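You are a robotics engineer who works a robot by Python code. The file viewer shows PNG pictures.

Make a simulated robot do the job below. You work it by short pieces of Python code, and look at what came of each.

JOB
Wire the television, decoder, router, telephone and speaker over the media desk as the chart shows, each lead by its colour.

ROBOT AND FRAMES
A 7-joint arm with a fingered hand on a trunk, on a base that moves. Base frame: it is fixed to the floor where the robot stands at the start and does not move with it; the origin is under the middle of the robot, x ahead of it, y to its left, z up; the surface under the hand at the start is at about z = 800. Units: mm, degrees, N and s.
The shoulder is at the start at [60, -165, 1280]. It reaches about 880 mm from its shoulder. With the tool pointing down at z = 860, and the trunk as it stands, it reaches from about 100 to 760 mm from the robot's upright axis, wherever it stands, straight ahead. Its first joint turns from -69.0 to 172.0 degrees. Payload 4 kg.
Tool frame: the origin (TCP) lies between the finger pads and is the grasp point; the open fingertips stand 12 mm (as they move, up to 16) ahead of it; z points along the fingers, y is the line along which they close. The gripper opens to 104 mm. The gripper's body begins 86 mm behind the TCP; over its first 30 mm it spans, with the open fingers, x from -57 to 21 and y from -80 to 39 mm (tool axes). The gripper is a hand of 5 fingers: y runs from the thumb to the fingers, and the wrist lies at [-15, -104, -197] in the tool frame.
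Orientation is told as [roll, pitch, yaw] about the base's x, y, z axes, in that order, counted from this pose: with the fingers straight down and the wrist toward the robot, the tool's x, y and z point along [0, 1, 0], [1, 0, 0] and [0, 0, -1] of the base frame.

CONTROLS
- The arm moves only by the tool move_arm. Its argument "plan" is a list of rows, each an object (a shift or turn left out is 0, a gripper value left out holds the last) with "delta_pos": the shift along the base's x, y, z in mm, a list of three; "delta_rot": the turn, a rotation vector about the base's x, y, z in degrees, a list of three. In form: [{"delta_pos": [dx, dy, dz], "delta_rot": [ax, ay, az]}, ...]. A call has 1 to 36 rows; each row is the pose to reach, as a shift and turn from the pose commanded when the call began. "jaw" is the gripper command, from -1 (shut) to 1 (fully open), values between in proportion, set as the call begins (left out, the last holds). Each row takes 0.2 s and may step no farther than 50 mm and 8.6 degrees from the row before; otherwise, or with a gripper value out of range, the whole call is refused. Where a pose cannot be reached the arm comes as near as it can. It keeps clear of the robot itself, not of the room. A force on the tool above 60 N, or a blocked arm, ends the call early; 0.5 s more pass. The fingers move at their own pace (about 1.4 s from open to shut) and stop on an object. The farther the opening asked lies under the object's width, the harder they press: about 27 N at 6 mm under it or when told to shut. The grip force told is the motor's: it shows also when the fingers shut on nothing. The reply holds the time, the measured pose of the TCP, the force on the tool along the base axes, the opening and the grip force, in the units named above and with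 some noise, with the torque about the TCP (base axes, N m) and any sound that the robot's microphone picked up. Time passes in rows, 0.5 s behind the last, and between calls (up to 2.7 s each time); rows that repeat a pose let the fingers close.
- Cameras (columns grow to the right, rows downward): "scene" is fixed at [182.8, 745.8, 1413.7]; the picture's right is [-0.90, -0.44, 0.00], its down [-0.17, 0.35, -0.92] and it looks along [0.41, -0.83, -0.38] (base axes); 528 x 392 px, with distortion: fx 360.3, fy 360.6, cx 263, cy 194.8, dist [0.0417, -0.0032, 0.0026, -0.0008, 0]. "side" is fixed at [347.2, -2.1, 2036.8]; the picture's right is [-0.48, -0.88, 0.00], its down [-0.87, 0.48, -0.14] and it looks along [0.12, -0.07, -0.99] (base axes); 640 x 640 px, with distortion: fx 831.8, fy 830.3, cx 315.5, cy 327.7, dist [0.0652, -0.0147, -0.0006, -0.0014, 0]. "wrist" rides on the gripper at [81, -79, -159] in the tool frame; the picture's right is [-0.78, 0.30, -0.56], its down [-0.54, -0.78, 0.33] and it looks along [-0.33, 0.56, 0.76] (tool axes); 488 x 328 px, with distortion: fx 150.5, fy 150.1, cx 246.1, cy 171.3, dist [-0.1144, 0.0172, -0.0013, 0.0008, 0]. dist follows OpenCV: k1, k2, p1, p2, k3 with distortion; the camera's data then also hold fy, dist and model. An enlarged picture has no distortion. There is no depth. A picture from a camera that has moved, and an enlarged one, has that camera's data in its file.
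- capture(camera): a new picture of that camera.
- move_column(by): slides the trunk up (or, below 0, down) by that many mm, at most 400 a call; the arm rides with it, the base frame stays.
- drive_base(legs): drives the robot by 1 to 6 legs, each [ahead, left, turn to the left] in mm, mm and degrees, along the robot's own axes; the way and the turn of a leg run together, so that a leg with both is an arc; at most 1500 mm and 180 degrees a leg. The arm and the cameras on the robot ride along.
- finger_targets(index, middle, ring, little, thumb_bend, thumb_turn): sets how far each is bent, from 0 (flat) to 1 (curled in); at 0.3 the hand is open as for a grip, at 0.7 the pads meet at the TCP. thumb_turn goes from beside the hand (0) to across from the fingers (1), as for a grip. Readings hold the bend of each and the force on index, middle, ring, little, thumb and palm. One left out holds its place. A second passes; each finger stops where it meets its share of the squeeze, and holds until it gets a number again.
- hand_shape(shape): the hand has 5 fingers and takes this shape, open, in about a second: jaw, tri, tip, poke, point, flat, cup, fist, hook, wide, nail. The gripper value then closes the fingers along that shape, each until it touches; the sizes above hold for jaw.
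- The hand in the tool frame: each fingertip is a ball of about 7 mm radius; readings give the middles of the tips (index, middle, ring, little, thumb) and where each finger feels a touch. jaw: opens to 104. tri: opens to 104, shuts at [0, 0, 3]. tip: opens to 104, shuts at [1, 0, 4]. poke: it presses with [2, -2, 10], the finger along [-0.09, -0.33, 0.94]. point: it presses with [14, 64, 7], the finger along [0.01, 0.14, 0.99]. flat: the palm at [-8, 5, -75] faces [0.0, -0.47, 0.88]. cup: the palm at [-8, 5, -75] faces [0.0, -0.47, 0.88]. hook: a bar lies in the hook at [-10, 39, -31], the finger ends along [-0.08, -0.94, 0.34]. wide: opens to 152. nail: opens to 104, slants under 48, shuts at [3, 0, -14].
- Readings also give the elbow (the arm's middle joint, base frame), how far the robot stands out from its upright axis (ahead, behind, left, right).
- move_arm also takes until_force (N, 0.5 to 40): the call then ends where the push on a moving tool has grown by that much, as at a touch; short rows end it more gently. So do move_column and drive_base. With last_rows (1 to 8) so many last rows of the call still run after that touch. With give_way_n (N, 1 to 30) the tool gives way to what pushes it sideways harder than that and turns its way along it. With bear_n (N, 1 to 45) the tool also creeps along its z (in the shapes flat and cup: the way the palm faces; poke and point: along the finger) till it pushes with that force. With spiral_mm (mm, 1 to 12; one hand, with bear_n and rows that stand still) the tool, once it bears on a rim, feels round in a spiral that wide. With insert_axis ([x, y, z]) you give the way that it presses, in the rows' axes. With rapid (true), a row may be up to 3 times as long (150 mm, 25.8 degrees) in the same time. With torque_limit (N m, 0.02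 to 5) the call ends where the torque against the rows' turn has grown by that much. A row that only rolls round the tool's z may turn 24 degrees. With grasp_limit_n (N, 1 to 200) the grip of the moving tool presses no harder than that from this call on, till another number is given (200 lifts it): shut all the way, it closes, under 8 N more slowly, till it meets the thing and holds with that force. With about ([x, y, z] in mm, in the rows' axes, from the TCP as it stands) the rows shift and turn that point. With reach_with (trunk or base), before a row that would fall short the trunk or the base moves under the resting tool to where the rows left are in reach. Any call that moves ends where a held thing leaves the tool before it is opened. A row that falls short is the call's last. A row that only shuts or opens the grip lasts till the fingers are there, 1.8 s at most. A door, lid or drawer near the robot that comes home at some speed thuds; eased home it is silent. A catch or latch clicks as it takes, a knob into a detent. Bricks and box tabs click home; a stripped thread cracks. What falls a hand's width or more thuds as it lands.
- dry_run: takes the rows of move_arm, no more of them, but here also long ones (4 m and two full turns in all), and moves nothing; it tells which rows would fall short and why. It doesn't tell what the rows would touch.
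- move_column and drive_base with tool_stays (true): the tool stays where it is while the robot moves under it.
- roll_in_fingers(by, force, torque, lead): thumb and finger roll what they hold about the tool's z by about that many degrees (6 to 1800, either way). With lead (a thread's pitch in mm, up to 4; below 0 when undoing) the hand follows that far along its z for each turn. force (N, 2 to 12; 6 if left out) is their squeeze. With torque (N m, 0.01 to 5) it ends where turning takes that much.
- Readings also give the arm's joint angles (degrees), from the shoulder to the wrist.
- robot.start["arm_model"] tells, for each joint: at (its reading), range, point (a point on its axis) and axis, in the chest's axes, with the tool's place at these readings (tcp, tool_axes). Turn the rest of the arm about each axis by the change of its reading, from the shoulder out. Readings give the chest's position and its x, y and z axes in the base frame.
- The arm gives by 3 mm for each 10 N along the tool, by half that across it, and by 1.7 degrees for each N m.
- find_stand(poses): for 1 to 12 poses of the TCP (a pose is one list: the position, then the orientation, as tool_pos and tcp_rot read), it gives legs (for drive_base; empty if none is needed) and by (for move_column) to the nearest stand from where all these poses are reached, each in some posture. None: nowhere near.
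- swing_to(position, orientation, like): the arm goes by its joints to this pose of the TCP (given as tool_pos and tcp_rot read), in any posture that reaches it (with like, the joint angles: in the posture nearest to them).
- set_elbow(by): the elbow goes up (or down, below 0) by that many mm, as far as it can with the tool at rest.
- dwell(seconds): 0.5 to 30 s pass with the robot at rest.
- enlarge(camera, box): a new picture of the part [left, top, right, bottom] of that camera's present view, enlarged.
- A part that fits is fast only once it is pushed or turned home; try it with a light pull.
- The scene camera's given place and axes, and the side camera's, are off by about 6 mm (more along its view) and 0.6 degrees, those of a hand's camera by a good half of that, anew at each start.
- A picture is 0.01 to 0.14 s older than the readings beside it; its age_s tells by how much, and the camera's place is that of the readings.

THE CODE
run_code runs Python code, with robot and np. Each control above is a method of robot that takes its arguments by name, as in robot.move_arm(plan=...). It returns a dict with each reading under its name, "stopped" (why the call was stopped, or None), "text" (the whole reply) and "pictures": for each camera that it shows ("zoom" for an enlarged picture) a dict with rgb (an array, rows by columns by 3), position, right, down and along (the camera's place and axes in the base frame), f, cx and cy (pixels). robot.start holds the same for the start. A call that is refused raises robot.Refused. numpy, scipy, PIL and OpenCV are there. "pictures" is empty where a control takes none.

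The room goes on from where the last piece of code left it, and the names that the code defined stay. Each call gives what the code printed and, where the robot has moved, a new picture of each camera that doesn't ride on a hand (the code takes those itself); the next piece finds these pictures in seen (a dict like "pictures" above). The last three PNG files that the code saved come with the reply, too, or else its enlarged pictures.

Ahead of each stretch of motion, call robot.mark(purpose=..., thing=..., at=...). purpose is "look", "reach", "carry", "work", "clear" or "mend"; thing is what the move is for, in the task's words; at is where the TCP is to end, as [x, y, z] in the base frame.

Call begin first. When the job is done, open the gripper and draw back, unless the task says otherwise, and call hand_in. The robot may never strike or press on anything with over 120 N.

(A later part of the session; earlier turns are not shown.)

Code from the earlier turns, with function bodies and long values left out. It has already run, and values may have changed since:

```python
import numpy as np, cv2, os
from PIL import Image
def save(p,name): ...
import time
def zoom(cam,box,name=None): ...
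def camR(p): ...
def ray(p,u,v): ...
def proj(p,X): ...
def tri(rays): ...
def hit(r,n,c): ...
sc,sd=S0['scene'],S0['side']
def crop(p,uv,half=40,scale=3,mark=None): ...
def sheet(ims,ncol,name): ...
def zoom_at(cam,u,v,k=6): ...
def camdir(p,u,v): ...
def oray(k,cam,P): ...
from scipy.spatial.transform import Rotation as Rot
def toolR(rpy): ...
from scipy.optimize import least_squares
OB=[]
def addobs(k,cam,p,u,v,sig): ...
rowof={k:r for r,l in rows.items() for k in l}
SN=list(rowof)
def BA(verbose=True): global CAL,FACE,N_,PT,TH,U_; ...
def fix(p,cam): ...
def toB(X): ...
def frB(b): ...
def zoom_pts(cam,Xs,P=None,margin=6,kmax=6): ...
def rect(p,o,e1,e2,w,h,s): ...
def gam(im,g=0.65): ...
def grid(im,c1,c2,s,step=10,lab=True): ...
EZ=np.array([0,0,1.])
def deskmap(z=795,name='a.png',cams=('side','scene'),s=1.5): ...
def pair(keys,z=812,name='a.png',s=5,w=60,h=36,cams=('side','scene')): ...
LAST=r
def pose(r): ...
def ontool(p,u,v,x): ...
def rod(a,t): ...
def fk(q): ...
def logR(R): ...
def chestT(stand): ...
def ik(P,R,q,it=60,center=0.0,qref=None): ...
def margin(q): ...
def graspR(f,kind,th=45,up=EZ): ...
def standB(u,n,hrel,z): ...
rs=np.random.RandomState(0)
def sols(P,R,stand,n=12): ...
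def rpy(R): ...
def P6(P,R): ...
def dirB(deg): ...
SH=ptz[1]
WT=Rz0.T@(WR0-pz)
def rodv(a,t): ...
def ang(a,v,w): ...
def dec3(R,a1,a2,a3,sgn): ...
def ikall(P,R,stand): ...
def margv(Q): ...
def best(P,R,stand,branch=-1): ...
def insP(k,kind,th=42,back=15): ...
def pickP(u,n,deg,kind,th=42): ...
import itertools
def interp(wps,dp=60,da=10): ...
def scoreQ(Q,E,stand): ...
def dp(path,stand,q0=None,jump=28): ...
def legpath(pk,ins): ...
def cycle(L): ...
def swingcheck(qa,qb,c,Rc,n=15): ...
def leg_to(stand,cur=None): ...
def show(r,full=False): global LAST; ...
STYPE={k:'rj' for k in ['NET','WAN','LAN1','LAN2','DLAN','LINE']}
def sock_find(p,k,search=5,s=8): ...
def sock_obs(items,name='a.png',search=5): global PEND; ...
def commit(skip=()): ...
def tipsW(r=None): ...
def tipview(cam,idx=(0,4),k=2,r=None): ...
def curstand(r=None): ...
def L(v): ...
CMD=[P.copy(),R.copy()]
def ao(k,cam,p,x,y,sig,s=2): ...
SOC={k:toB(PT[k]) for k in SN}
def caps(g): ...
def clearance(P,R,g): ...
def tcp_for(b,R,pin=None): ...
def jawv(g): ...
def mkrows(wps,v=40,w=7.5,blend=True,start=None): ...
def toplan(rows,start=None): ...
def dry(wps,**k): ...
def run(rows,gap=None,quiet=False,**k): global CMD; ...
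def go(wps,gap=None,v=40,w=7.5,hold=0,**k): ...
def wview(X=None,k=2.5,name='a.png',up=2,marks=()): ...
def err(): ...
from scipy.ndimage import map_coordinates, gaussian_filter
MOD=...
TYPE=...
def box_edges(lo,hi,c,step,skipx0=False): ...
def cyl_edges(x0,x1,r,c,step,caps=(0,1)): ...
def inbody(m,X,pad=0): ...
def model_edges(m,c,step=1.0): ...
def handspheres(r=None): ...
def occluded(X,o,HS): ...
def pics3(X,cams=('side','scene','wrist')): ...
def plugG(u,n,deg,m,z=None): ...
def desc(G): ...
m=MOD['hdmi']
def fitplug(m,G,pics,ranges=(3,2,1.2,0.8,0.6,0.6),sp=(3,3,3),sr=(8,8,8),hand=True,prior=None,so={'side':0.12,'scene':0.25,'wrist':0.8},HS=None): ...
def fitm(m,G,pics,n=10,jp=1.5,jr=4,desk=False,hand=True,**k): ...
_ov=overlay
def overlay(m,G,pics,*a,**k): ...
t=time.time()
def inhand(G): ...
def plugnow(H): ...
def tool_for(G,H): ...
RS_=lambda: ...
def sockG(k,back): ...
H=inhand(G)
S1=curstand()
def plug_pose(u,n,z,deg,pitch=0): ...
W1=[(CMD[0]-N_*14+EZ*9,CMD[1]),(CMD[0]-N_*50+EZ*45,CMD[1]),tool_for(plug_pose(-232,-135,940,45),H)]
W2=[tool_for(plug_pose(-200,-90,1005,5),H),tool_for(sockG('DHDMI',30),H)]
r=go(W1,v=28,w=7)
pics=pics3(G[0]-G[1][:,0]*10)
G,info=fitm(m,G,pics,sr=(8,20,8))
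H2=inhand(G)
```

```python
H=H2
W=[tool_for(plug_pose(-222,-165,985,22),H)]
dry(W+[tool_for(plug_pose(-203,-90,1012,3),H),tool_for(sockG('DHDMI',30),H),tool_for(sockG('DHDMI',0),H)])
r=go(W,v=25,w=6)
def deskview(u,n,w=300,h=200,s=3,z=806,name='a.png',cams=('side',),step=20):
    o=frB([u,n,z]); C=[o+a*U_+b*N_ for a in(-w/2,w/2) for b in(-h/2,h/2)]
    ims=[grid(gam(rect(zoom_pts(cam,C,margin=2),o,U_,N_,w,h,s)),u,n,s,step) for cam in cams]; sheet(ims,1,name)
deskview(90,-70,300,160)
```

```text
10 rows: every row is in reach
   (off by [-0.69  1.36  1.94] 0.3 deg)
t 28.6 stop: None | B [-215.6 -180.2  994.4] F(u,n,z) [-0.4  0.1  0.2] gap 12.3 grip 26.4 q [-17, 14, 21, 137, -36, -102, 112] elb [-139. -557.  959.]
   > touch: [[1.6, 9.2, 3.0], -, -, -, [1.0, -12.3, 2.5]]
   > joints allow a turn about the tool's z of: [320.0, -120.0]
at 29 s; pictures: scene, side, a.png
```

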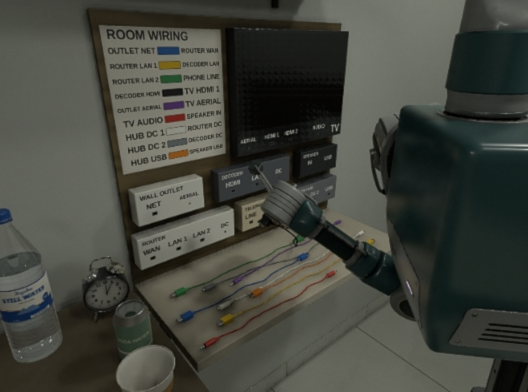

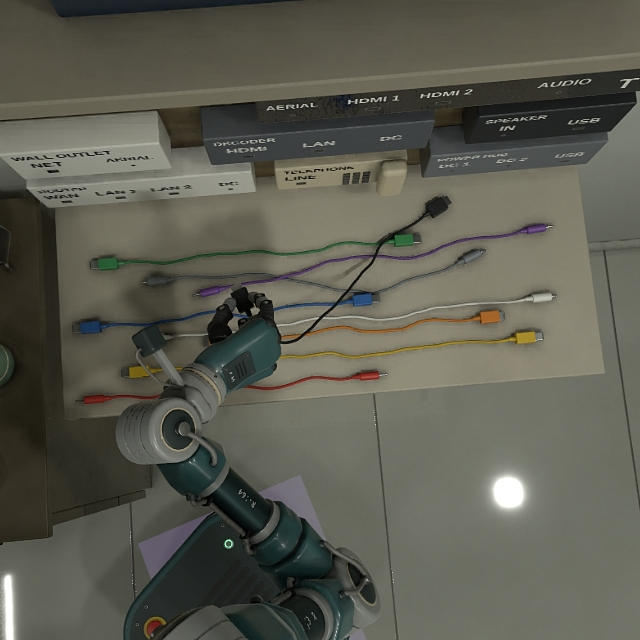

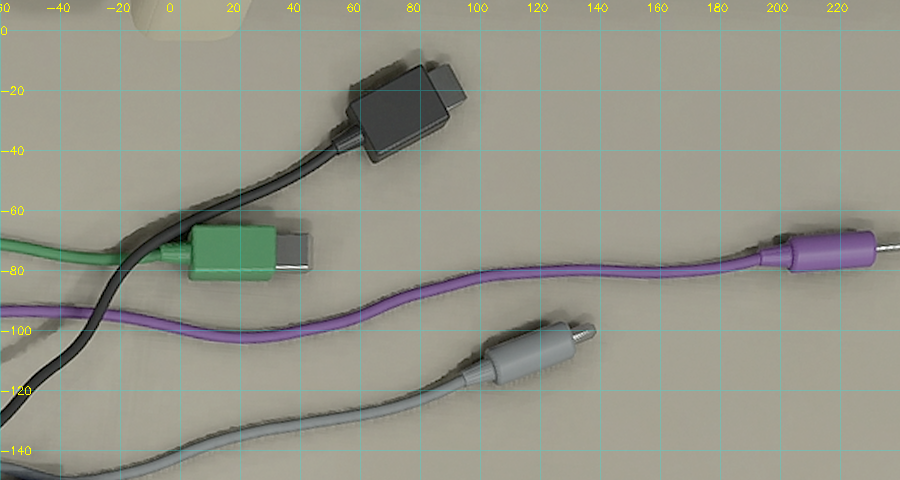

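```python
def clear2(P,R,g):
    C=caps(g); X=toB(P+C[:,:3]@R.T); dz=np.maximum(866-X[:,2],0)
    d=np.hypot(np.maximum(-X[:,1],0),dz)
    d2=np.sqrt(np.maximum(np.maximum(-22-X[:,0],X[:,0]-18),0)**2+np.maximum(-23-X[:,1],0)**2+np.maximum(np.maximum(868-X[:,2],X[:,2]-965),0)**2)
    return (np.minimum(d,d2)-C[:,3]).min()
for th in(38,45):
  for dg in(-45,-55,-65,-75):
    R=graspR(dirB(dg),'B',th); print(th,dg,[(u,n,round(clear2(tcp_for([u,n,809.5],R),R,32))) for u,n in((73,-28),(85,-30),(64,-36),(55,-42),(70,-42),(45,-48),(62,-52))])
p=zoom_pts('scene',[frB([0,-10,915])],kmax=5); im=gam(p['rgb']).copy()
for b in itertools.product((-22,18),(0,-23),(868,965)): t=proj(p,frB(b)); cv2.drawMarker(im,(int(t[0]),int(t[1])),(255,0,0),cv2.MARKER_CROSS,8,1)
p=zoom_pts('side',[frB([0,-10,915])]); im2=gam(p['rgb']).copy()
for b in itertools.product((-22,18),(0,-23),(868,965)): t=proj(p,frB(b)); cv2.drawMarker(im2,(int(t[0]),int(t[1])),(255,0,0),cv2.MARKER_CROSS,8,1)
Image.fromarray(np.hstack([np.pad(im,((0,640-im.shape[0]),(0,0),(0,0))),im2])).save('a.png')
```

```text
38 -45 [(73, -28, 5), (85, -30, 14), (64, -36, 6), (55, -42, 9), (70, -42, 14), (45, -48, 13), (62, -52, 19)]
38 -55 [(73, -28, -1), (85, -30, 5), (64, -36, 0), (55, -42, 3), (70, -42, 8), (45, -48, 8), (62, -52, 13)]
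38 -65 [(73, -28, -9), (85, -30, -5), (64, -36, -5), (55, -42, -2), (70, -42, 2), (45, -48, 3), (62, -52, 8)]
38 -75 [(73, -28, -12), (85, -30, -12), (64, -36, -9), (55, -42, -8), (70, -42, -6), (45, -48, -3), (62, -52, 2)]
45 -45 [(73, -28, 4), (85, -30, 11), (64, -36, 4), (55, -42, 4), (70, -42, 13), (45, -48, 8), (62, -52, 16)]
45 -55 [(73, -28, -4), (85, -30, 4), (64, -36, 0), (55, -42, 1), (70, -42, 8), (45, -48, 4), (62, -52, 12)]
45 -65 [(73, -28, -9), (85, -30, -5), (64, -36, -6), (55, -42, -4), (70, -42, -1), (45, -48, -1), (62, -52, 8)]
45 -75 [(73, -28, -12), (85, -30, -11), (64, -36, -11), (55, -42, -9), (70, -42, -8), (45, -48, -5), (62, -52, 1)]
at 29 s; pictures: a.png
```

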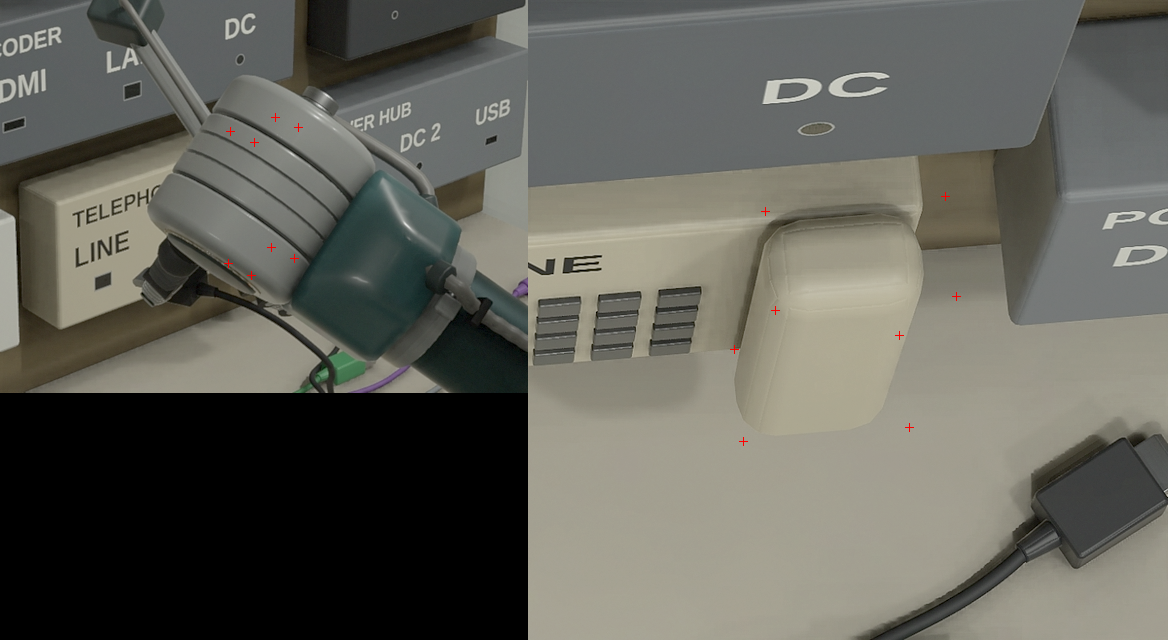

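```python
W=[tool_for(plug_pose(-220,-158,1014,14),H),tool_for(plug_pose(-202,-80,1014,2),H),tool_for(sockG('DHDMI',26),H)]
ok=dry(W+[tool_for(sockG('DHDMI',0),H)])
r=go(W,v=22,w=5)
deskview(60,-70,300,160,name='b.png')
G=plugnow(H); pics=pics3(G[0]-G[1][:,0]*5); G,info=fitm(m,G,pics); print(desc(G),info); overlay(m,G,pics,half=40,raw=True,cen=0,marks=[PT['DHDMI']])
H2=inhand(G); print(H2[0]-H[0],np.degrees(logR(H[1].T@H2[1])))
sock_obs([('DHDMI','wrist'),('DHDMI','side'),('DLAN','wrist'),('DDC','wrist'),('LINE','wrist'),('RDC','wrist'),('LAN2','wrist'),('OAER','wrist'),('TAER','wrist'),('HDMI1','wrist')],name='c.png',search=3)
```

```text
7 rows: every row is in reach
   (off by [0.4  1.26 0.21] 0.1 deg)
t 32.1 stop: None | B [-194.1  -42.7 1021.9] F(u,n,z) [ 0.4 -0.8 -0.2] gap 12.3 grip 27.1 q [18, 12, 29, 106, -55, -101, 107] elb [-280. -416.  973.]
   > touch: [[1.6, 8.9, 3.2], -, -, -, [0.9, -11.9, 3.1]]
   > joints allow a turn about the tool's z of: [250.0, -150.0]
centre [-195.2  -40.4 1013.4] front [-194.9  -26.4 1013.1] dir -1.2 pitch -1.1 roll -3.1 {'sd': array([0.24, 0.17, 0.54, 1.28, 0.62, 0.33]), 'inl': 139.4, 'n': 287, 'off': [[-0.0, 0.1], [0.0, 0.0], [-2.1, -1.2]], 'next': [138.8, 138.6, 138.6]}
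[-2.18 -0.08 -0.2 ] [-3.05  1.09 -1.12]
DHDMI wrist du -3.00 dz -1.12 nc 0.13
DHDMI side du 0.00 dz 0.12 nc 0.73
DLAN wrist du -3.00 dz 1.75 nc 0.07
DDC wrist du -2.50 dz -1.62 nc 0.07
LINE wrist du -0.50 dz 2.50 nc 0.26
RDC wrist du -2.25 dz 3.00 nc 0.39
LAN2 wrist du -1.75 dz -1.38 nc 0.33
OAER wrist du -2.88 dz 2.88 nc 0.00
TAER wrist du 3.00 dz 1.38 nc 0.63
HDMI1 wrist du -2.38 dz 1.38 nc 0.09
at 32 s; pictures: scene, side, b.png, a.png, c.png
```

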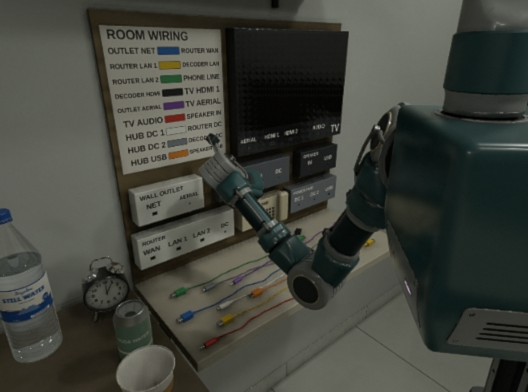

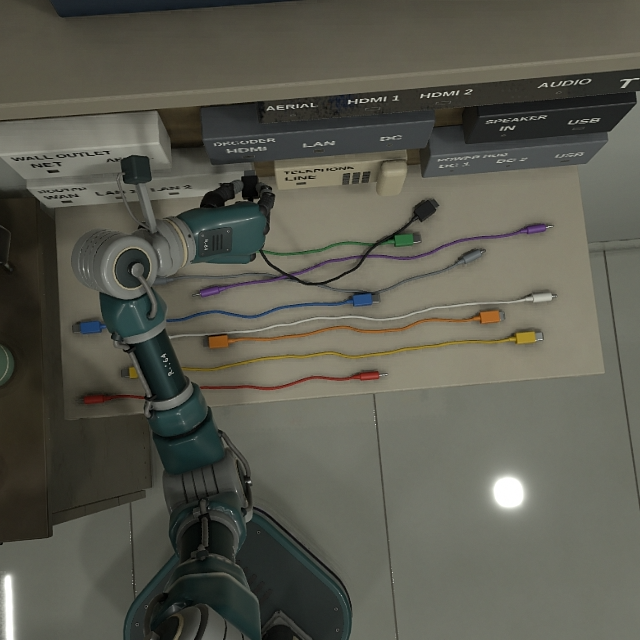

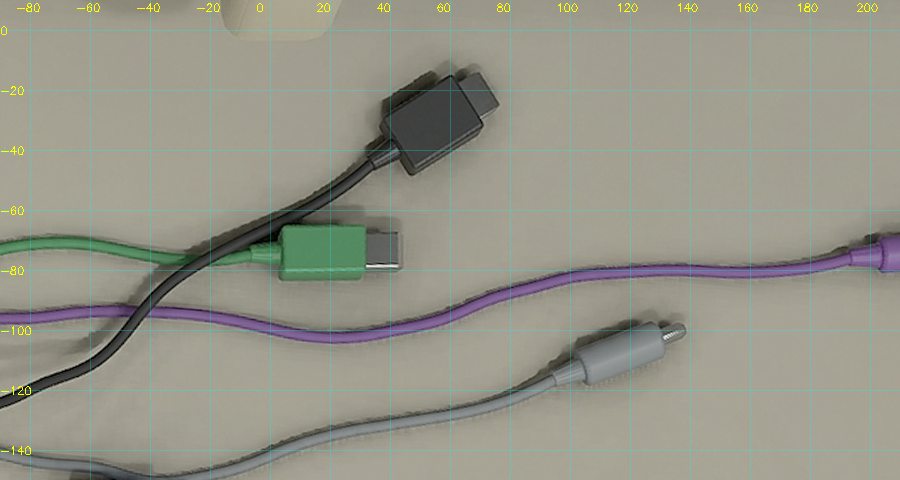

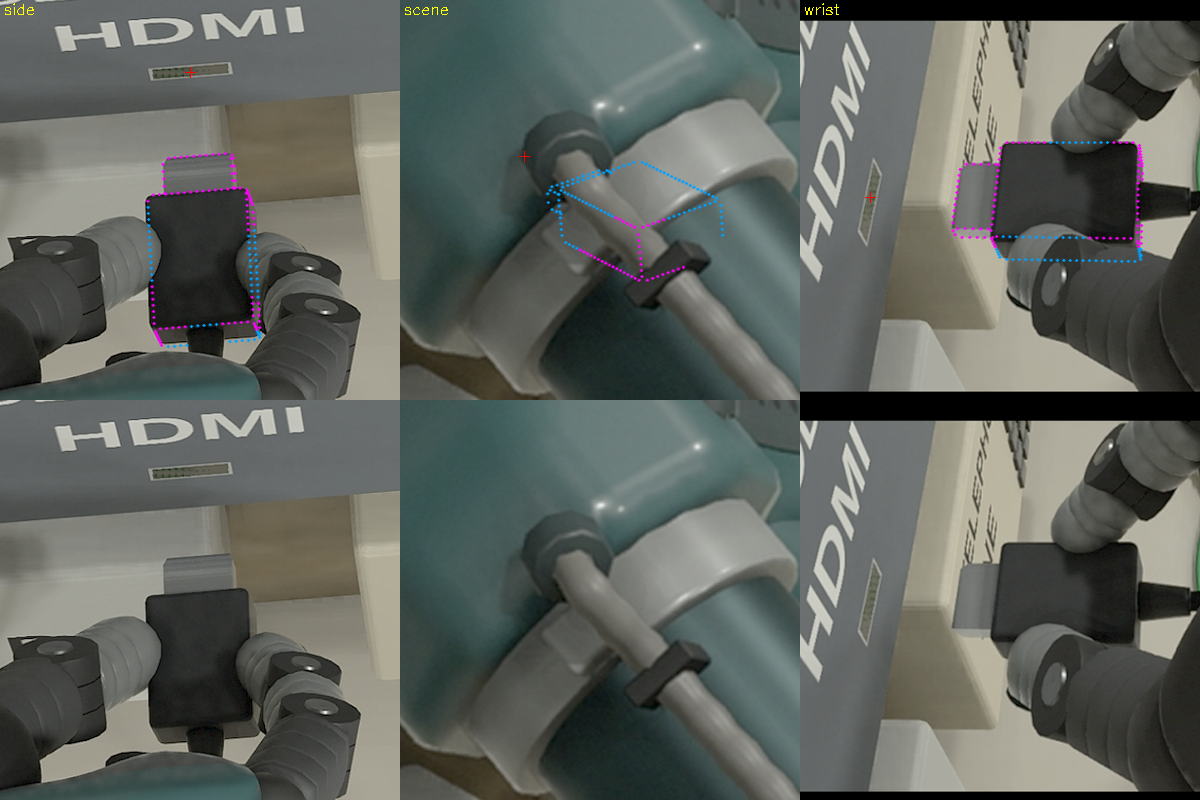

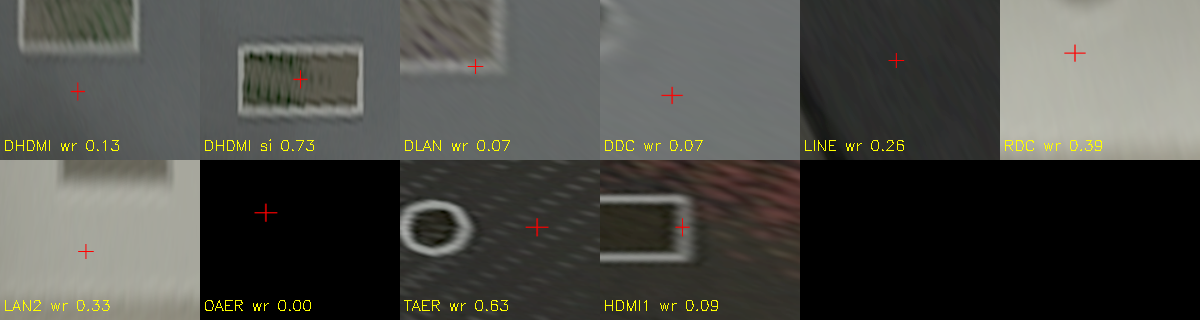

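```python
print(LAST['tool_pos'],LAST['tcp_rot'],pics[2]['raw']['position'],pics[2]['raw']['age_s'])
r=robot.dwell(seconds=0.5); show(r); print(r['tool_pos'],r['tcp_rot'])
pics=pics3(G[0]-G[1][:,0]*5,('side','wrist')); print(pics[1]['raw']['position'])
G,info=fitm(m,G,pics); print(desc(G),info)
sock_obs([('DHDMI','wrist'),('DHDMI','side'),('DLAN','wrist'),('DDC','wrist'),('RDC','wrist'),('LAN2','wrist'),('TAER','wrist'),('HDMI1','wrist')],name='c.png',search=14)
p2,im=tipview('side',k=1.5); Image.fromarray(im).save('b.png')
```

```text
[667.8, -82.3, 1021.9] [42.9, -3.2, -128.3] [ 684.4   16.  1188.4] 0.034
t 32.9 stop: None | B [-194.   -42.5 1022.1] F(u,n,z) [ 1.   0.8 -0.4] gap 12.3 grip 27.3 q [18, 12, 29, 106, -55, -101, 106] elb [-282. -421.  972.]
   > mean force: [0.1, 0.14, -0.18]
   > touch: [[1.3, 8.7, 3.1], -, -, -, [1.4, -12.2, 3.0]]
[668.0, -82.5, 1022.1] [42.9, -3.2, -128.3]
[ 684.4   16.  1188.5]
centre [-195.3  -40.3 1013.3] front [-194.8  -26.3 1013. ] dir -2.0 pitch -1.2 roll -6.6 {'sd': array([0.34, 0.22, 0.87, 1.31, 0.67, 0.32]), 'inl': 136.2, 'n': 229, 'off': [[-0.0, 0.0], [-2.1, -1.2]], 'next': [132.7, 132.5, 132.4]}
DHDMI wrist du -2.88 dz 6.38 nc 0.89
DHDMI side du 0.00 dz 0.12 nc 0.72
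DLAN wrist du -6.88 dz 6.38 nc 0.85
DDC wrist du -11.25 dz 6.75 nc 0.97
RDC wrist du -1.50 dz 12.12 nc 0.98
LAN2 wrist du 1.75 dz 12.00 nc 0.99
TAER wrist du -5.50 dz 1.25 nc 0.99
HDMI1 wrist du -9.75 dz 1.25 nc 0.98
side [586.08 490.8 ] 53.9
side [373.73 467.68] 53.8
at 33 s; pictures: scene, side, c.png, b.png
```

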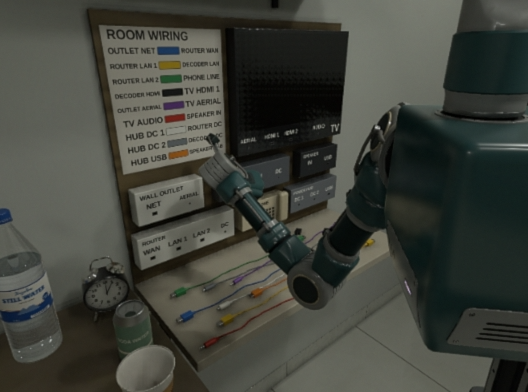

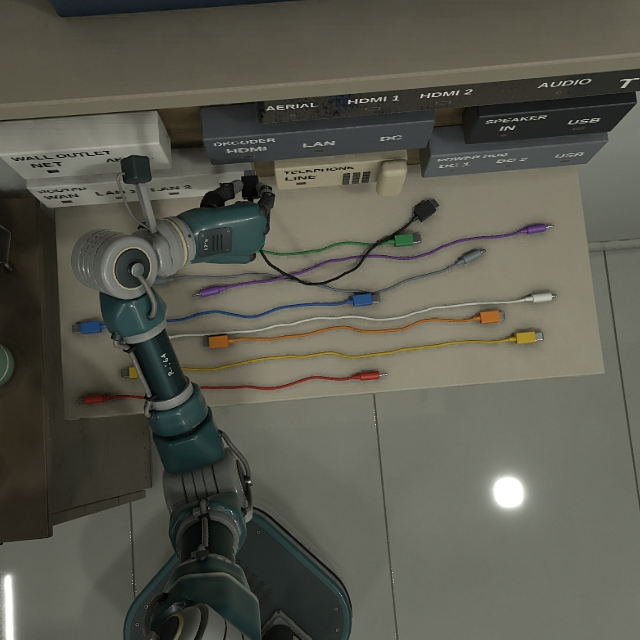

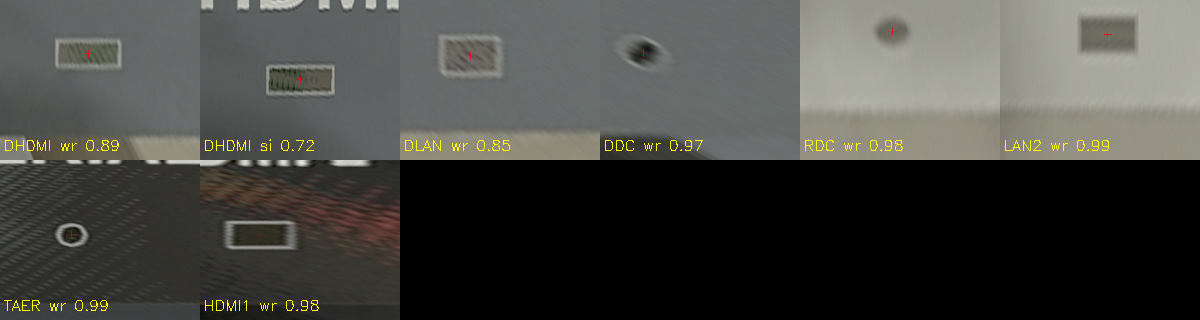

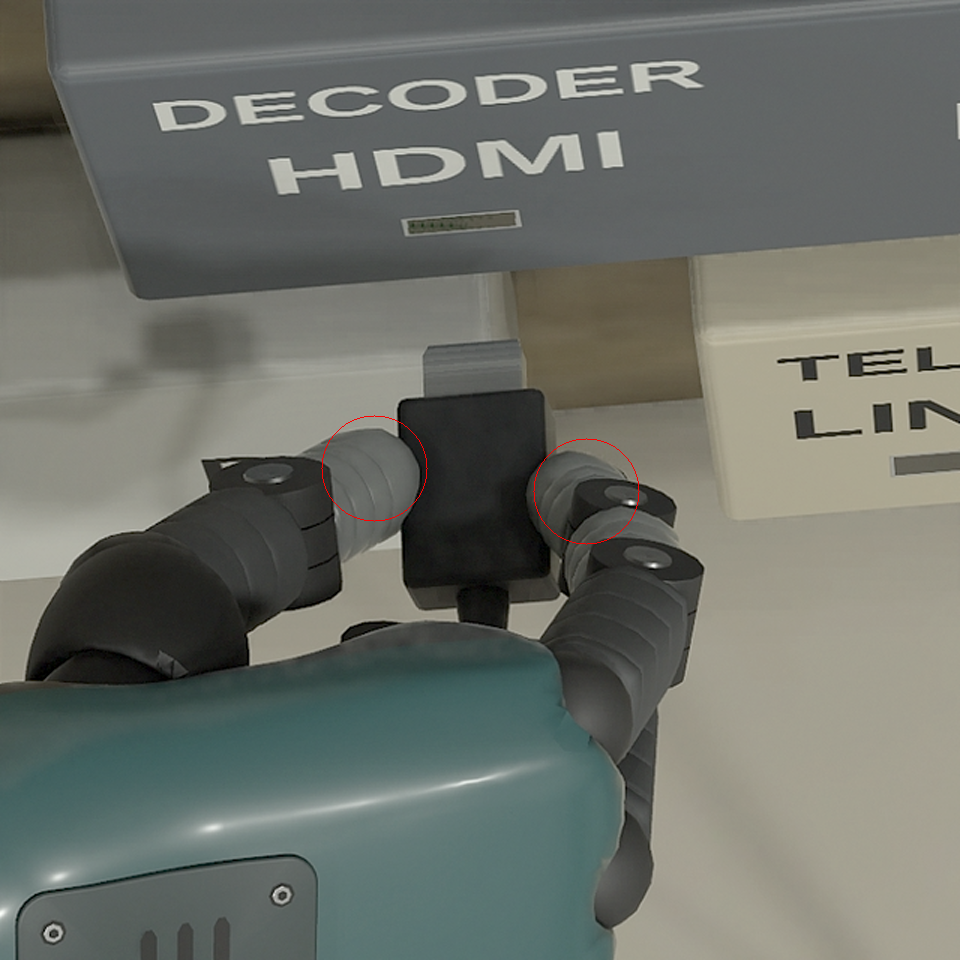

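```python
P,R=pose(LAST); pr=pics[1]['raw']; print(R.T@(pr['position']-P), (camR(pr)@R).round(3))
P,R=pose(robot.start); pr=robot.start['pictures']['wrist']; print(R.T@(pr['position']-P), (camR(pr)@R).round(3))
commit()
# stations: the reported tool pose at which wrist or fingertip observations were made
MP=R.T@(pr['position']-P); MR=camR(pr)@R
STN=[]; 
def station(P,R):
    for i,(p,r_) in enumerate(STN):
        if np.linalg.norm(p-P)<3 and np.linalg.norm(logR(r_@R.T))<0.02: return i
    STN.append((P,R)); return len(STN)-1
def st_of_cam(pos,Rc_): R=Rc_.T@MR; return station(pos-R@MP,R)
for o in OB:
    if o[1]=='wrist': st_of_cam(o[2],o[3])
print([toB(s[0]).round() for s in STN])
TIP={}  # name -> (station, tool-frame point)
for k,s,v in (('i0',0,[6.3,58.2,3.3]),('m0',0,[-10.6,59,3.9]),('t0',0,[0.4,-59.5,2.2]),('i1',1,[0.3,57.8,2.1]),('t1',1,[0.3,-59.5,2.3]),('i2',2,[0.3,57.8,2.1]),('t2',2,[0.3,-59.5,2.3])): TIP[k]=(s,np.array(v))
s=station(*pose(LAST)); TIP['i4']=(s,np.array(LAST['fingertips'][0])); TIP['t4']=(s,np.array(LAST['fingertips'][4]))
ao('i4','side',p2,578,503,0.0005,1.5); ao('t4','side',p2,368,481,0.0005,1.5)
def BA(verbose=True,sp=0.6,sr=0.08):
    th0=np.radians(-23.8); n0=np.array([np.cos(th0),np.sin(th0),0]); u0=np.array([np.sin(th0),-np.cos(th0),0])
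    sidx=[st_of_cam(o[2],o[3]) if o[1]=='wrist' else -1 for o in OB]; TK=list(TIP); ns=len(STN)
    x0=np.r_[[0]*18,th0,687,890,1014,1134,[SOC[k][0] for k in SN],np.zeros(3+6*ns+3*len(TK))]; b=23+len(SN); ci={'scene':0,'side':6,'wrist':12}
    def pts(x):
        th=x[18]; n=np.array([np.cos(th),np.sin(th),0]); u=np.array([np.sin(th),-np.cos(th),0])
        P={k:n*x[19]+u*x[23+i]+np.array([0,0,x[20+rowof[k]]]) for i,k in enumerate(SN)}
        S=x[b+3:b+3+6*ns].reshape(-1,6); dS=Rot.from_rotvec(S[:,3:]).as_matrix(); TT=x[b+3+6*ns:].reshape(-1,3)
        for k,t in zip(TK,TT): s,v=TIP[k]; P[k]=STN[s][0]+S[s,:3]+dS[s]@STN[s][1]@(v+x[b:b+3]+t)
        return P,S,dS,TT
    def res(x):
        P,S,dS,TT=pts(x); out=[]; dR={c:Rot.from_rotvec(x[i+3:i+6]).as_matrix() for c,i in ci.items()}
        for (k,c,pos,R,d,sig),s in zip(OB,sidx):
            if s>=0: pos=STN[s][0]+S[s,:3]+dS[s]@(pos-STN[s][0]); R=R@dS[s].T; sig=min(sig,0.0006) if k in rowof else sig
            i=ci[c]; q=dR[c].T@(R@(P[k]-pos)-x[i:i+3]); out.append((q/np.linalg.norm(q)-d)/sig)
        for c,i in ci.items():
            s=0.6 if c=='wrist' else 1; out+= [x[i:i+3]/(s*np.array([4,4,7.])),x[i+3:i+6]/np.radians(0.45*s)]
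        out+=[x[b:b+3]/2.0,S[:,:3].ravel()/sp,S[:,3:].ravel()/np.radians(sr),TT.ravel()/0.6]
        return np.concatenate(out)
    s=least_squares(res,x0,x_scale='jac',loss='soft_l1',f_scale=2.0); x=s.x; sd_=np.sqrt(np.diag(np.linalg.pinv(s.jac.T@s.jac)))
    global CAL,PT,TH,N_,U_,FACE,STC,TB
    CAL={c:(x[i:i+3].copy(),Rot.from_rotvec(x[i+3:i+6]).as_matrix()) for c,i in ci.items()}
    PT,STC,_,_=pts(x); TH=x[18]; N_=np.array([np.cos(TH),np.sin(TH),0]); U_=np.array([np.sin(TH),-np.cos(TH),0]); FACE=x[19]; TB=x[b:b+3]
    for k in SN: SOC[k]=toB(PT[k])
    if verbose:
        for c,i in ci.items(): print(c,x[i:i+3],np.degrees(x[i+3:i+6]),'+-',sd_[i:i+3],np.degrees(sd_[i+3:i+6]))
        print('heading',np.degrees(TH),'face',x[19:23],sd_[19:23],'tip bias',TB,sd_[b:b+3])
        print({k:round(float(x[23+i]),1) for i,k in enumerate(SN)})
        for (p,_),c in zip(STN,STC): print('  station',toB(p).round(),np.array([c[:3]@U_,c[:3]@N_,c[2]]),np.degrees(c[3:]))
        e=np.linalg.norm(res(x)[:3*len(OB)].reshape(-1,3),axis=1); print('cost',round(s.cost,1),'rms',np.sqrt((e**2).mean()),[(OB[i][0],OB[i][1],round(float(e[i]),1)) for i in np.argsort(-e)[:6]])
BA()
```

```text
[  81.13  -78.04 -158.08] [[-0.78  0.3  -0.56]
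 [-0.54 -0.78  0.33]
 [-0.33  0.56  0.76]]
[  82.24  -78.32 -158.32] [[-0.78  0.3  -0.56]
 [-0.54 -0.78  0.33]
 [-0.33  0.56  0.76]]
[array([ -71., -170., 1316.]), array([-576., -260., 1316.]), array([-359., -164.,  924.]), array([-194.,  -43., 1021.])]
scene [ 0.86 -0.13 -3.76] [-0.02 -0.55 -0.3 ] +- [1.49 1.34 1.41] [0.06 0.08 0.06]
side [-1.71  2.48  6.  ] [ 0.09  0.03 -0.05] +- [1.1  0.71 1.6 ] [0.03 0.05 0.09]
wrist [-3.77 -3.2   2.85] [0.26 0.32 0.11] +- [0.5  0.68 0.94] [0.06 0.07 0.08]
heading -23.767476726232193 face [ 688.63  888.08 1013.06 1133.07] [0.64 1.2  1.09 1.04] tip bias [-0.58  0.49  1.27] [0.74 0.51 0.96]
{'WAN': -458.3, 'LAN1': -383.4, 'LAN2': -308.3, 'RDC': -228.3, 'LINE': -128.1, 'DC1': 86.9, 'DC2': 167.3, 'HUSB': 247.5, 'NET': -438.3, 'OAER': -338.3, 'DHDMI': -193.2, 'DLAN': -103.1, 'DDC': -13.0, 'SIN': 132.2, 'SUSB': 227.3, 'TAER': -133.1, 'HDMI1': -43.1, 'HDMI2': 37.1, 'AUDIO': 167.2}
  station [ -71. -171. 1316.] [ 0.92  0.49 -0.77] [ 0.   -0.01  0.  ]
  station [-576. -261. 1316.] [-0.52  0.02 -0.27] [ 0.02  0.01 -0.01]
  station [-359. -166.  924.] [-0.07 -0.26  0.22] [0.   0.02 0.  ]
  station [-194.  -45. 1021.] [-0.1  -0.09  0.93] [-0.01  0.06 -0.03]
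cost 24.8 rms 0.6036876811327635 [('HUSB', 'wrist', 3.0), ('t0', 'wrist', 1.2), ('t0', 'scene', 1.2), ('LINE', 'wrist', 1.2), ('i0', 'scene', 1.0), ('RDC', 'wrist', 1.0)]
at 33 s; pictures: none, as the robot has not moved
```

```python
def armspheres(r=None):
    r=r or LAST; P,R=pose(r); Wr=P+R@WT; El=np.array(r['elbow']); c=np.array(r['chest position']); Rc=np.array(r['chest axes']).T; Sh=c+Rc@SH; cam=P+R@MP
    S=[np.r_[a+(b-a)*s,rr] for a,b,rr in((Wr,El,42),(El,Sh,48),(Wr,Wr,52),(El,El,62)) for s in np.linspace(0,1,12)]
    S+=[np.r_[c+Rc@[0,y,z],150] for y in(-60,60) for z in(-50,-200)]; S=np.array(S); return S[:,:3],S[:,3],cam
def visible(X,cam):
    P={'side':sd,'scene':sc}[cam]; C,rr,cm=armspheres(); return not occluded(X[None],np.array(P['position']),(np.vstack([C,cm]),np.r_[rr,22]))[0]
def pics3(X,cams=('side','scene','wrist')):
    out=[]
    for cam in cams:
        if cam!='wrist' and not visible(X,cam): continue
        pw=robot.capture(camera='wrist')['pictures']['wrist'] if cam=='wrist' else None
        if pw is not None and (X-pw['position'])@pw['along']<30: continue
        out.append(zoom_pts(cam,[X],pw))
    return out
def rel(G,k):
    P,R=G; m_=MODK[k]; T=P+R[:,0]*m_['l']; d=toB(T)-SOC[k]; f=R[:,0]
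    return 'tip du %.2f dn %.2f dz %.2f | yaw %.1f pitch %.1f roll %.1f'%(*d,np.degrees(np.arctan2(-f@U_,f@N_)),np.degrees(np.arcsin(f[2])),np.degrees(np.arcsin(R[2,1])))
MODK={k:MOD[t] for k,t in STYPE.items()}
Gp=plugnow((H[0]+TB,H[1])); print('predicted',rel(Gp,'DHDMI'))
pics=pics3(Gp[0]); print([p['cam'] for p in pics])
G,info=fitm(m,Gp,pics,sr=(2,3,3),sp=(1.5,1.5,1.5),so={'side':0.15,'scene':0.25,'wrist':0.3}); print('fitted   ',rel(G,'DHDMI'),info); overlay(m,G,pics,half=30,size=600,cen=0,marks=[PT['DHDMI']])
sock_obs([('DHDMI','wrist'),('DHDMI','side')],name='c.png',search=4)
```

```text
predicted tip du -0.20 dn -16.75 dz 0.26 | yaw -0.1 pitch -0.1 roll -0.1
['side', 'wrist']
fitted    tip du -0.06 dn -17.93 dz -0.12 | yaw -0.8 pitch -0.9 roll -0.9 {'sd': array([0.21, 0.17, 0.5 , 1.13, 0.65, 0.34]), 'inl': 143.9, 'n': 249, 'off': [[-0.0, -0.0], [0.1, -0.0]], 'next': [143.3, 142.7, 142.1]}
DHDMI wrist du 0.00 dz -0.75 nc 0.85
DHDMI side du 0.00 dz -0.00 nc 0.73
at 33 s; pictures: a.png, c.png
```

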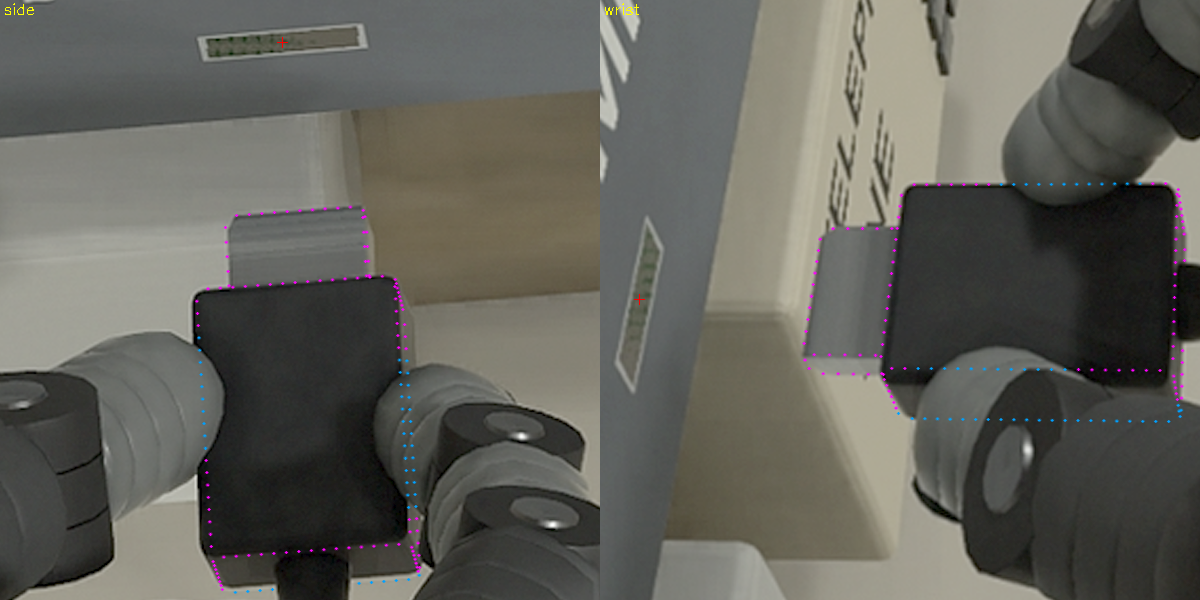

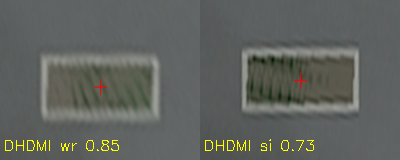

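```python
DESK=798.3
def plugG(u,n,deg,m,z=None):
    f=dirB(deg); R=np.array([f,np.cross(EZ,f),EZ]).T; return frB([u,n,DESK+m['H']/2 if z is None else z])+f*14,R
def dims(col,G0,Ws,Hs,cams=('side','scene')):
    m0=MOD[TYPE[col]]; pc=pics3(G0[0]-G0[1][:,0]*10,cams); G1,_=fitm(m0,G0,pc,desk=True,sp=(6,6,2),hand=False); out=[]
    for W in Ws:
        for Hh in (Hs or [W]):
            mm=dict(m0,W=W,H=Hh); Gx,inf=fitplug(mm,G1,pc,ranges=(0.8,0.6,0.6),sp=(3,3,2),sr=(0.3,0.3,8),hand=False); out.append((round(inf['inl']/inf['n'],3),W,Hh,round(toB(Gx[0])[2]-Hh/2,2),Gx,mm))
    out.sort(key=lambda o:-o[0]); print(col,[p['cam'] for p in pc],[o[:4] for o in out[:5]],desc(out[0][4])); return out[0][4],out[0][5],pc
Gx,mm,pc=dims('black',plugG(55,-33,-57,MOD['hdmi']),(20,20.5,21,21.5),(11,11.5,12,12.5)); overlay(mm,Gx,pc,'b.png',hand=False)
dims('yellow',plugG(-389,-239,90,MOD['rj']),(15.5,16,16.5,17),(12.5,13,13.5,14))
dims('green',plugG(-425,-75,90,MOD['rj']),(15.5,16,16.5,17),(12.5,13,13.5,14))
dims('orange',plugG(139,-199,-90,MOD['usb']),(16,16.5,17,17.5,18),(11,11.5,12,12.5))
dims('red',plugG(-455,-275,90,MOD['aud']),(11,11.5,12,12.5,13),None)
dims('white',plugG(-364,-192,90,MOD['dc']),(12,12.5,13,13.5),None)
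dims('purple',plugG(220,-74,-86,MOD['aer']),(12,12.5,13,13.5),None);
```

```text
black ['side'] [(0.601, 21, 11, np.float64(798.7)), (0.588, 21, 11.5, np.float64(798.33)), (0.577, 21.5, 11, np.float64(797.86)), (0.569, 21, 12, np.float64(798.01)), (0.559, 21.5, 11.5, np.float64(797.57))] centre [ 56.  -31.9 804.2] front [ 67.8 -24.4 804.2] dir -57.8 pitch 0.2 roll 0.2
yellow ['scene'] [(0.518, 15.5, 12.5, np.float64(798.09)), (0.507, 15.5, 13, np.float64(797.12)), (0.504, 16, 12.5, np.float64(797.45)), (0.472, 16.5, 12.5, np.float64(797.05)), (0.47, 15.5, 13.5, np.float64(796.37))] centre [-387.7 -239.5  804.4] front [-401.7 -239.6  804.3] dir 90.7 pitch -0.2 roll 0.1
green ['scene'] [(0.508, 16.5, 12.5, np.float64(798.75)), (0.507, 16, 12.5, np.float64(799.39)), (0.506, 15.5, 13, np.float64(798.99)), (0.504, 16, 13, np.float64(798.33)), (0.481, 15.5, 13.5, np.float64(797.87))] centre [-425.5  -74.2  805.1] front [-439.5  -74.1  805. ] dir 89.7 pitch -0.4 roll -0.1
orange ['side'] [(0.663, 17, 11, np.float64(797.66)), (0.653, 17, 11.5, np.float64(797.25)), (0.636, 17, 12, np.float64(796.84)), (0.611, 17, 12.5, np.float64(796.56)), (0.61, 16.5, 12, np.float64(797.42))] centre [ 135.4 -202.2  803.1] front [ 149.4 -202.   803.2] dir -89.1 pitch 0.2 roll 0.5
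red ['side', 'scene'] [(0.631, 11.5, 11.5, np.float64(798.42)), (0.603, 12, 12, np.float64(798.24)), (0.519, 11, 11, np.float64(798.66)), (0.434, 12.5, 12.5, np.float64(798.25)), (0.379, 13, 13, np.float64(798.08))] centre [-455.3 -274.4  804.1] front [-469.3 -274.4  804.2] dir 90.0 pitch 0.2 roll 0.0
white ['scene'] [(0.53, 13, 13, np.float64(797.64)), (0.48, 12.5, 12.5, np.float64(798.44)), (0.398, 13.5, 13.5, np.float64(797.17)), (0.334, 12, 12, np.float64(798.34))] centre [-363.8 -192.1  804.1] front [-377.8 -192.5  804.1] dir 91.3 pitch 0.1 roll -0.0
purple ['side'] [(0.619, 12, 12, np.float64(797.55)), (0.554, 13, 13, np.float64(797.33)), (0.516, 12.5, 12.5, np.float64(797.85)), (0.453, 13.5, 13.5, np.float64(796.88))] centre [219.8 -73.9 803.6] front [233.7 -72.7 803.5] dir -85.2 pitch -0.0 roll 0.0
at 33 s; pictures: b.png
```

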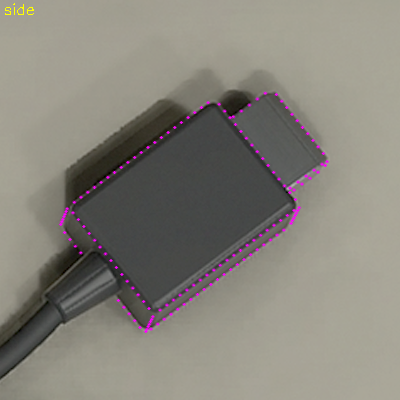

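```python
MOD['hdmi'].update(W=21,H=11.2); MOD['rj'].update(H=12.8); MOD['usb'].update(H=11.2); MOD['dc'].update(W=12.8,H=12.8); MOD['aer'].update(W=11.9,H=11.9); MOD['aud'].update(W=11.8,H=11.8)
G,info=fitm(m,Gp,pics,sr=(5,3,3),sp=(1.5,1.5,1.5),so={'side':0.15,'scene':0.25,'wrist':0.3}); print('fitted   ',rel(G,'DHDMI'),info); overlay(m,G,pics,half=24,size=600,cen=-8,marks=[PT['DHDMI']])
print('tips in plug frame',(tipsW()[[0,4]]-G[0])@G[1])
```

```text
fitted    tip du 0.27 dn -17.70 dz -0.75 | yaw -1.4 pitch -1.0 roll -5.2 {'sd': array([0.21, 0.17, 0.49, 1.07, 0.63, 0.3 ]), 'inl': 148.5, 'n': 248, 'off': [[0.0, -0.0], [0.2, 0.1]], 'next': [147.8, 147.7, 147.7]}
tips in plug frame [[-17.26 -14.45   6.76]
 [-11.6   15.01   7.96]]
at 33 s; pictures: a.png
```

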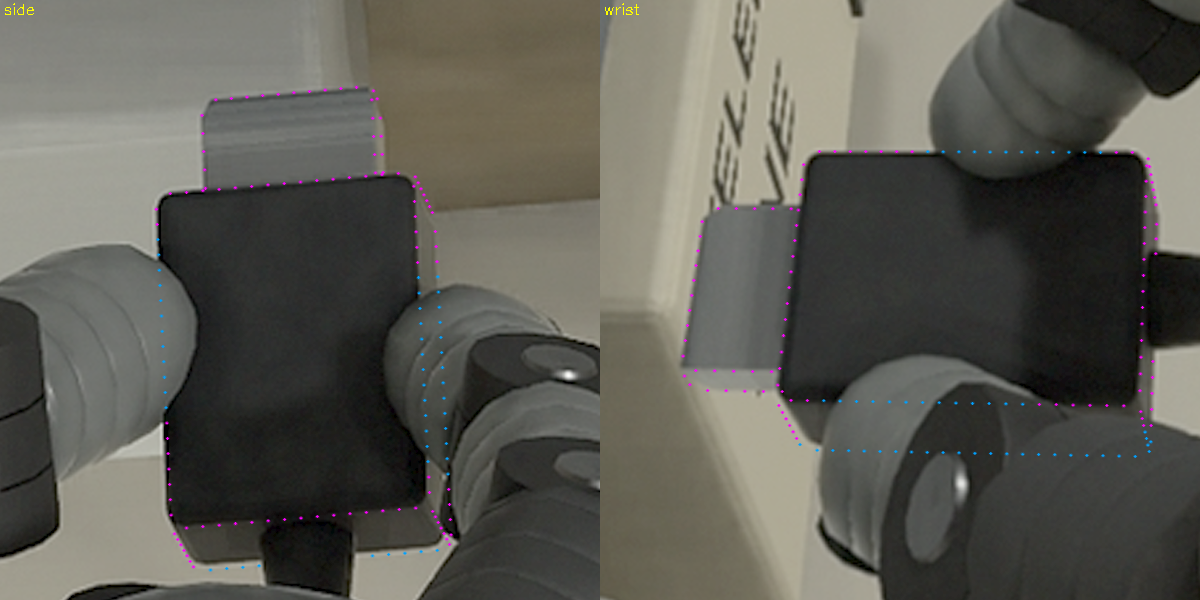

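```python
def move_plug(G,Gt):
    """tool target that takes the plug from its measured pose G to Gt, as a step from the commanded pose"""
    dR=Gt[1]@G[1].T; P,R=pose(LAST); return CMD[0]+(Gt[0]+dR@(P-G[0])-P),dR@CMD[1]
def look(m,Gp,k=None,name='a.png',half=26,size=400,cen=-6,cams=('side','scene','wrist'),**kw):
    global pics,G,H
    pics=pics3(Gp[0]+Gp[1][:,0]*cen,cams); a=dict(sr=(4,4,3),sp=(1.5,1.5,1.2),so={'side':0.15,'scene':0.2,'wrist':0.5}); a.update(kw)
    G,info=fitm(m,Gp,pics,**a); print(rel(G,k) if k else desc(G),info); overlay(m,G,pics,name,half=half,size=size if len(pics)>2 else 500,cen=cen,marks=[PT[k]] if k else []); H=inhand(G)
H=inhand(G); Gt=sockG('DHDMI',m['l']+3); Gt=(Gt[0]-EZ*0.2,Gt[1])
r=go([move_plug(G,Gt)],v=5,w=2)
look(m,plugnow(H),'DHDMI')
```

```text
(off by [ 2.11  0.93 -0.04] 0.4 deg)
t 34.4 stop: None | B [-190.9  -30.1 1021.7] F(u,n,z) [-0.1 -0.7  0.9] gap 12.3 grip 26.9 q [20, 12, 33, 105, -50, -99, 106] elb [-283. -412.  977.]
   > touch: [[1.0, 8.8, 3.4], -, -, -, [1.2, -12.0, 3.4]]
   > joints allow a turn about the tool's z of: [250.0, -150.0]
tip du 1.29 dn -4.04 dz -0.02 | yaw -0.5 pitch -0.6 roll 1.0 {'sd': array([0.28, 0.17, 0.67, 0.93, 0.75, 0.29]), 'inl': 132.2, 'n': 247, 'off': [[-0.0, -0.1], [1.1, 0.0]], 'next': [131.8, 131.5, 131.5]}
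at 34 s; pictures: scene, side, a.png
```

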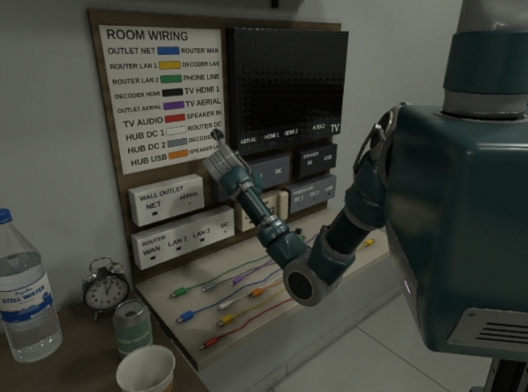

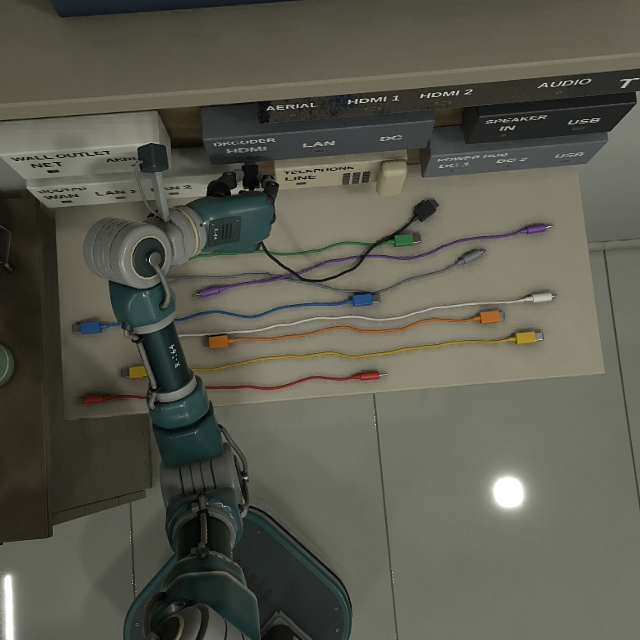

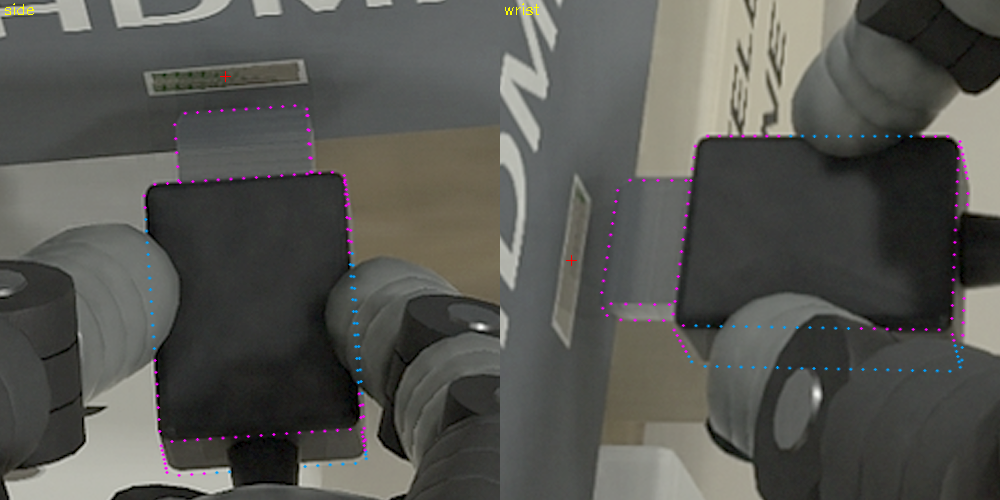

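```python
robot.mark(purpose='work',thing='black plug into DECODER HDMI',at=L(tool_for(sockG('DHDMI',0),H)[0]))
P,R=CMD
r=run([(P-U_*1.0+N_*1.0,R),(P-U_*1.6+N_*2.3,R)])
look(m,plugnow(H),'DHDMI')
```

```text
t 35.2 stop: None | B [-194.8  -28.7 1021. ] F(u,n,z) [ 0.4 -0.  -0.2] gap 12.3 grip 27.1 q [21, 12, 32, 104, -50, -99, 107] elb [-287. -411.  977.]
   > touch: [[1.0, 9.3, 3.3], -, -, -, [1.5, -12.5, 3.7]]
   > joints allow a turn about the tool's z of: [250.0, -150.0]
tip du -1.35 dn -2.09 dz 0.72 | yaw -0.5 pitch 5.9 roll 1.7 {'sd': array([0.23, 0.18, 0.73, 1.  , 0.91, 0.32]), 'inl': 131.4, 'n': 259, 'off': [[0.0, -0.1], [0.8, 0.1]], 'next': [130.3, 129.9, 129.7]}
at 35 s; pictures: scene, side, a.png
```

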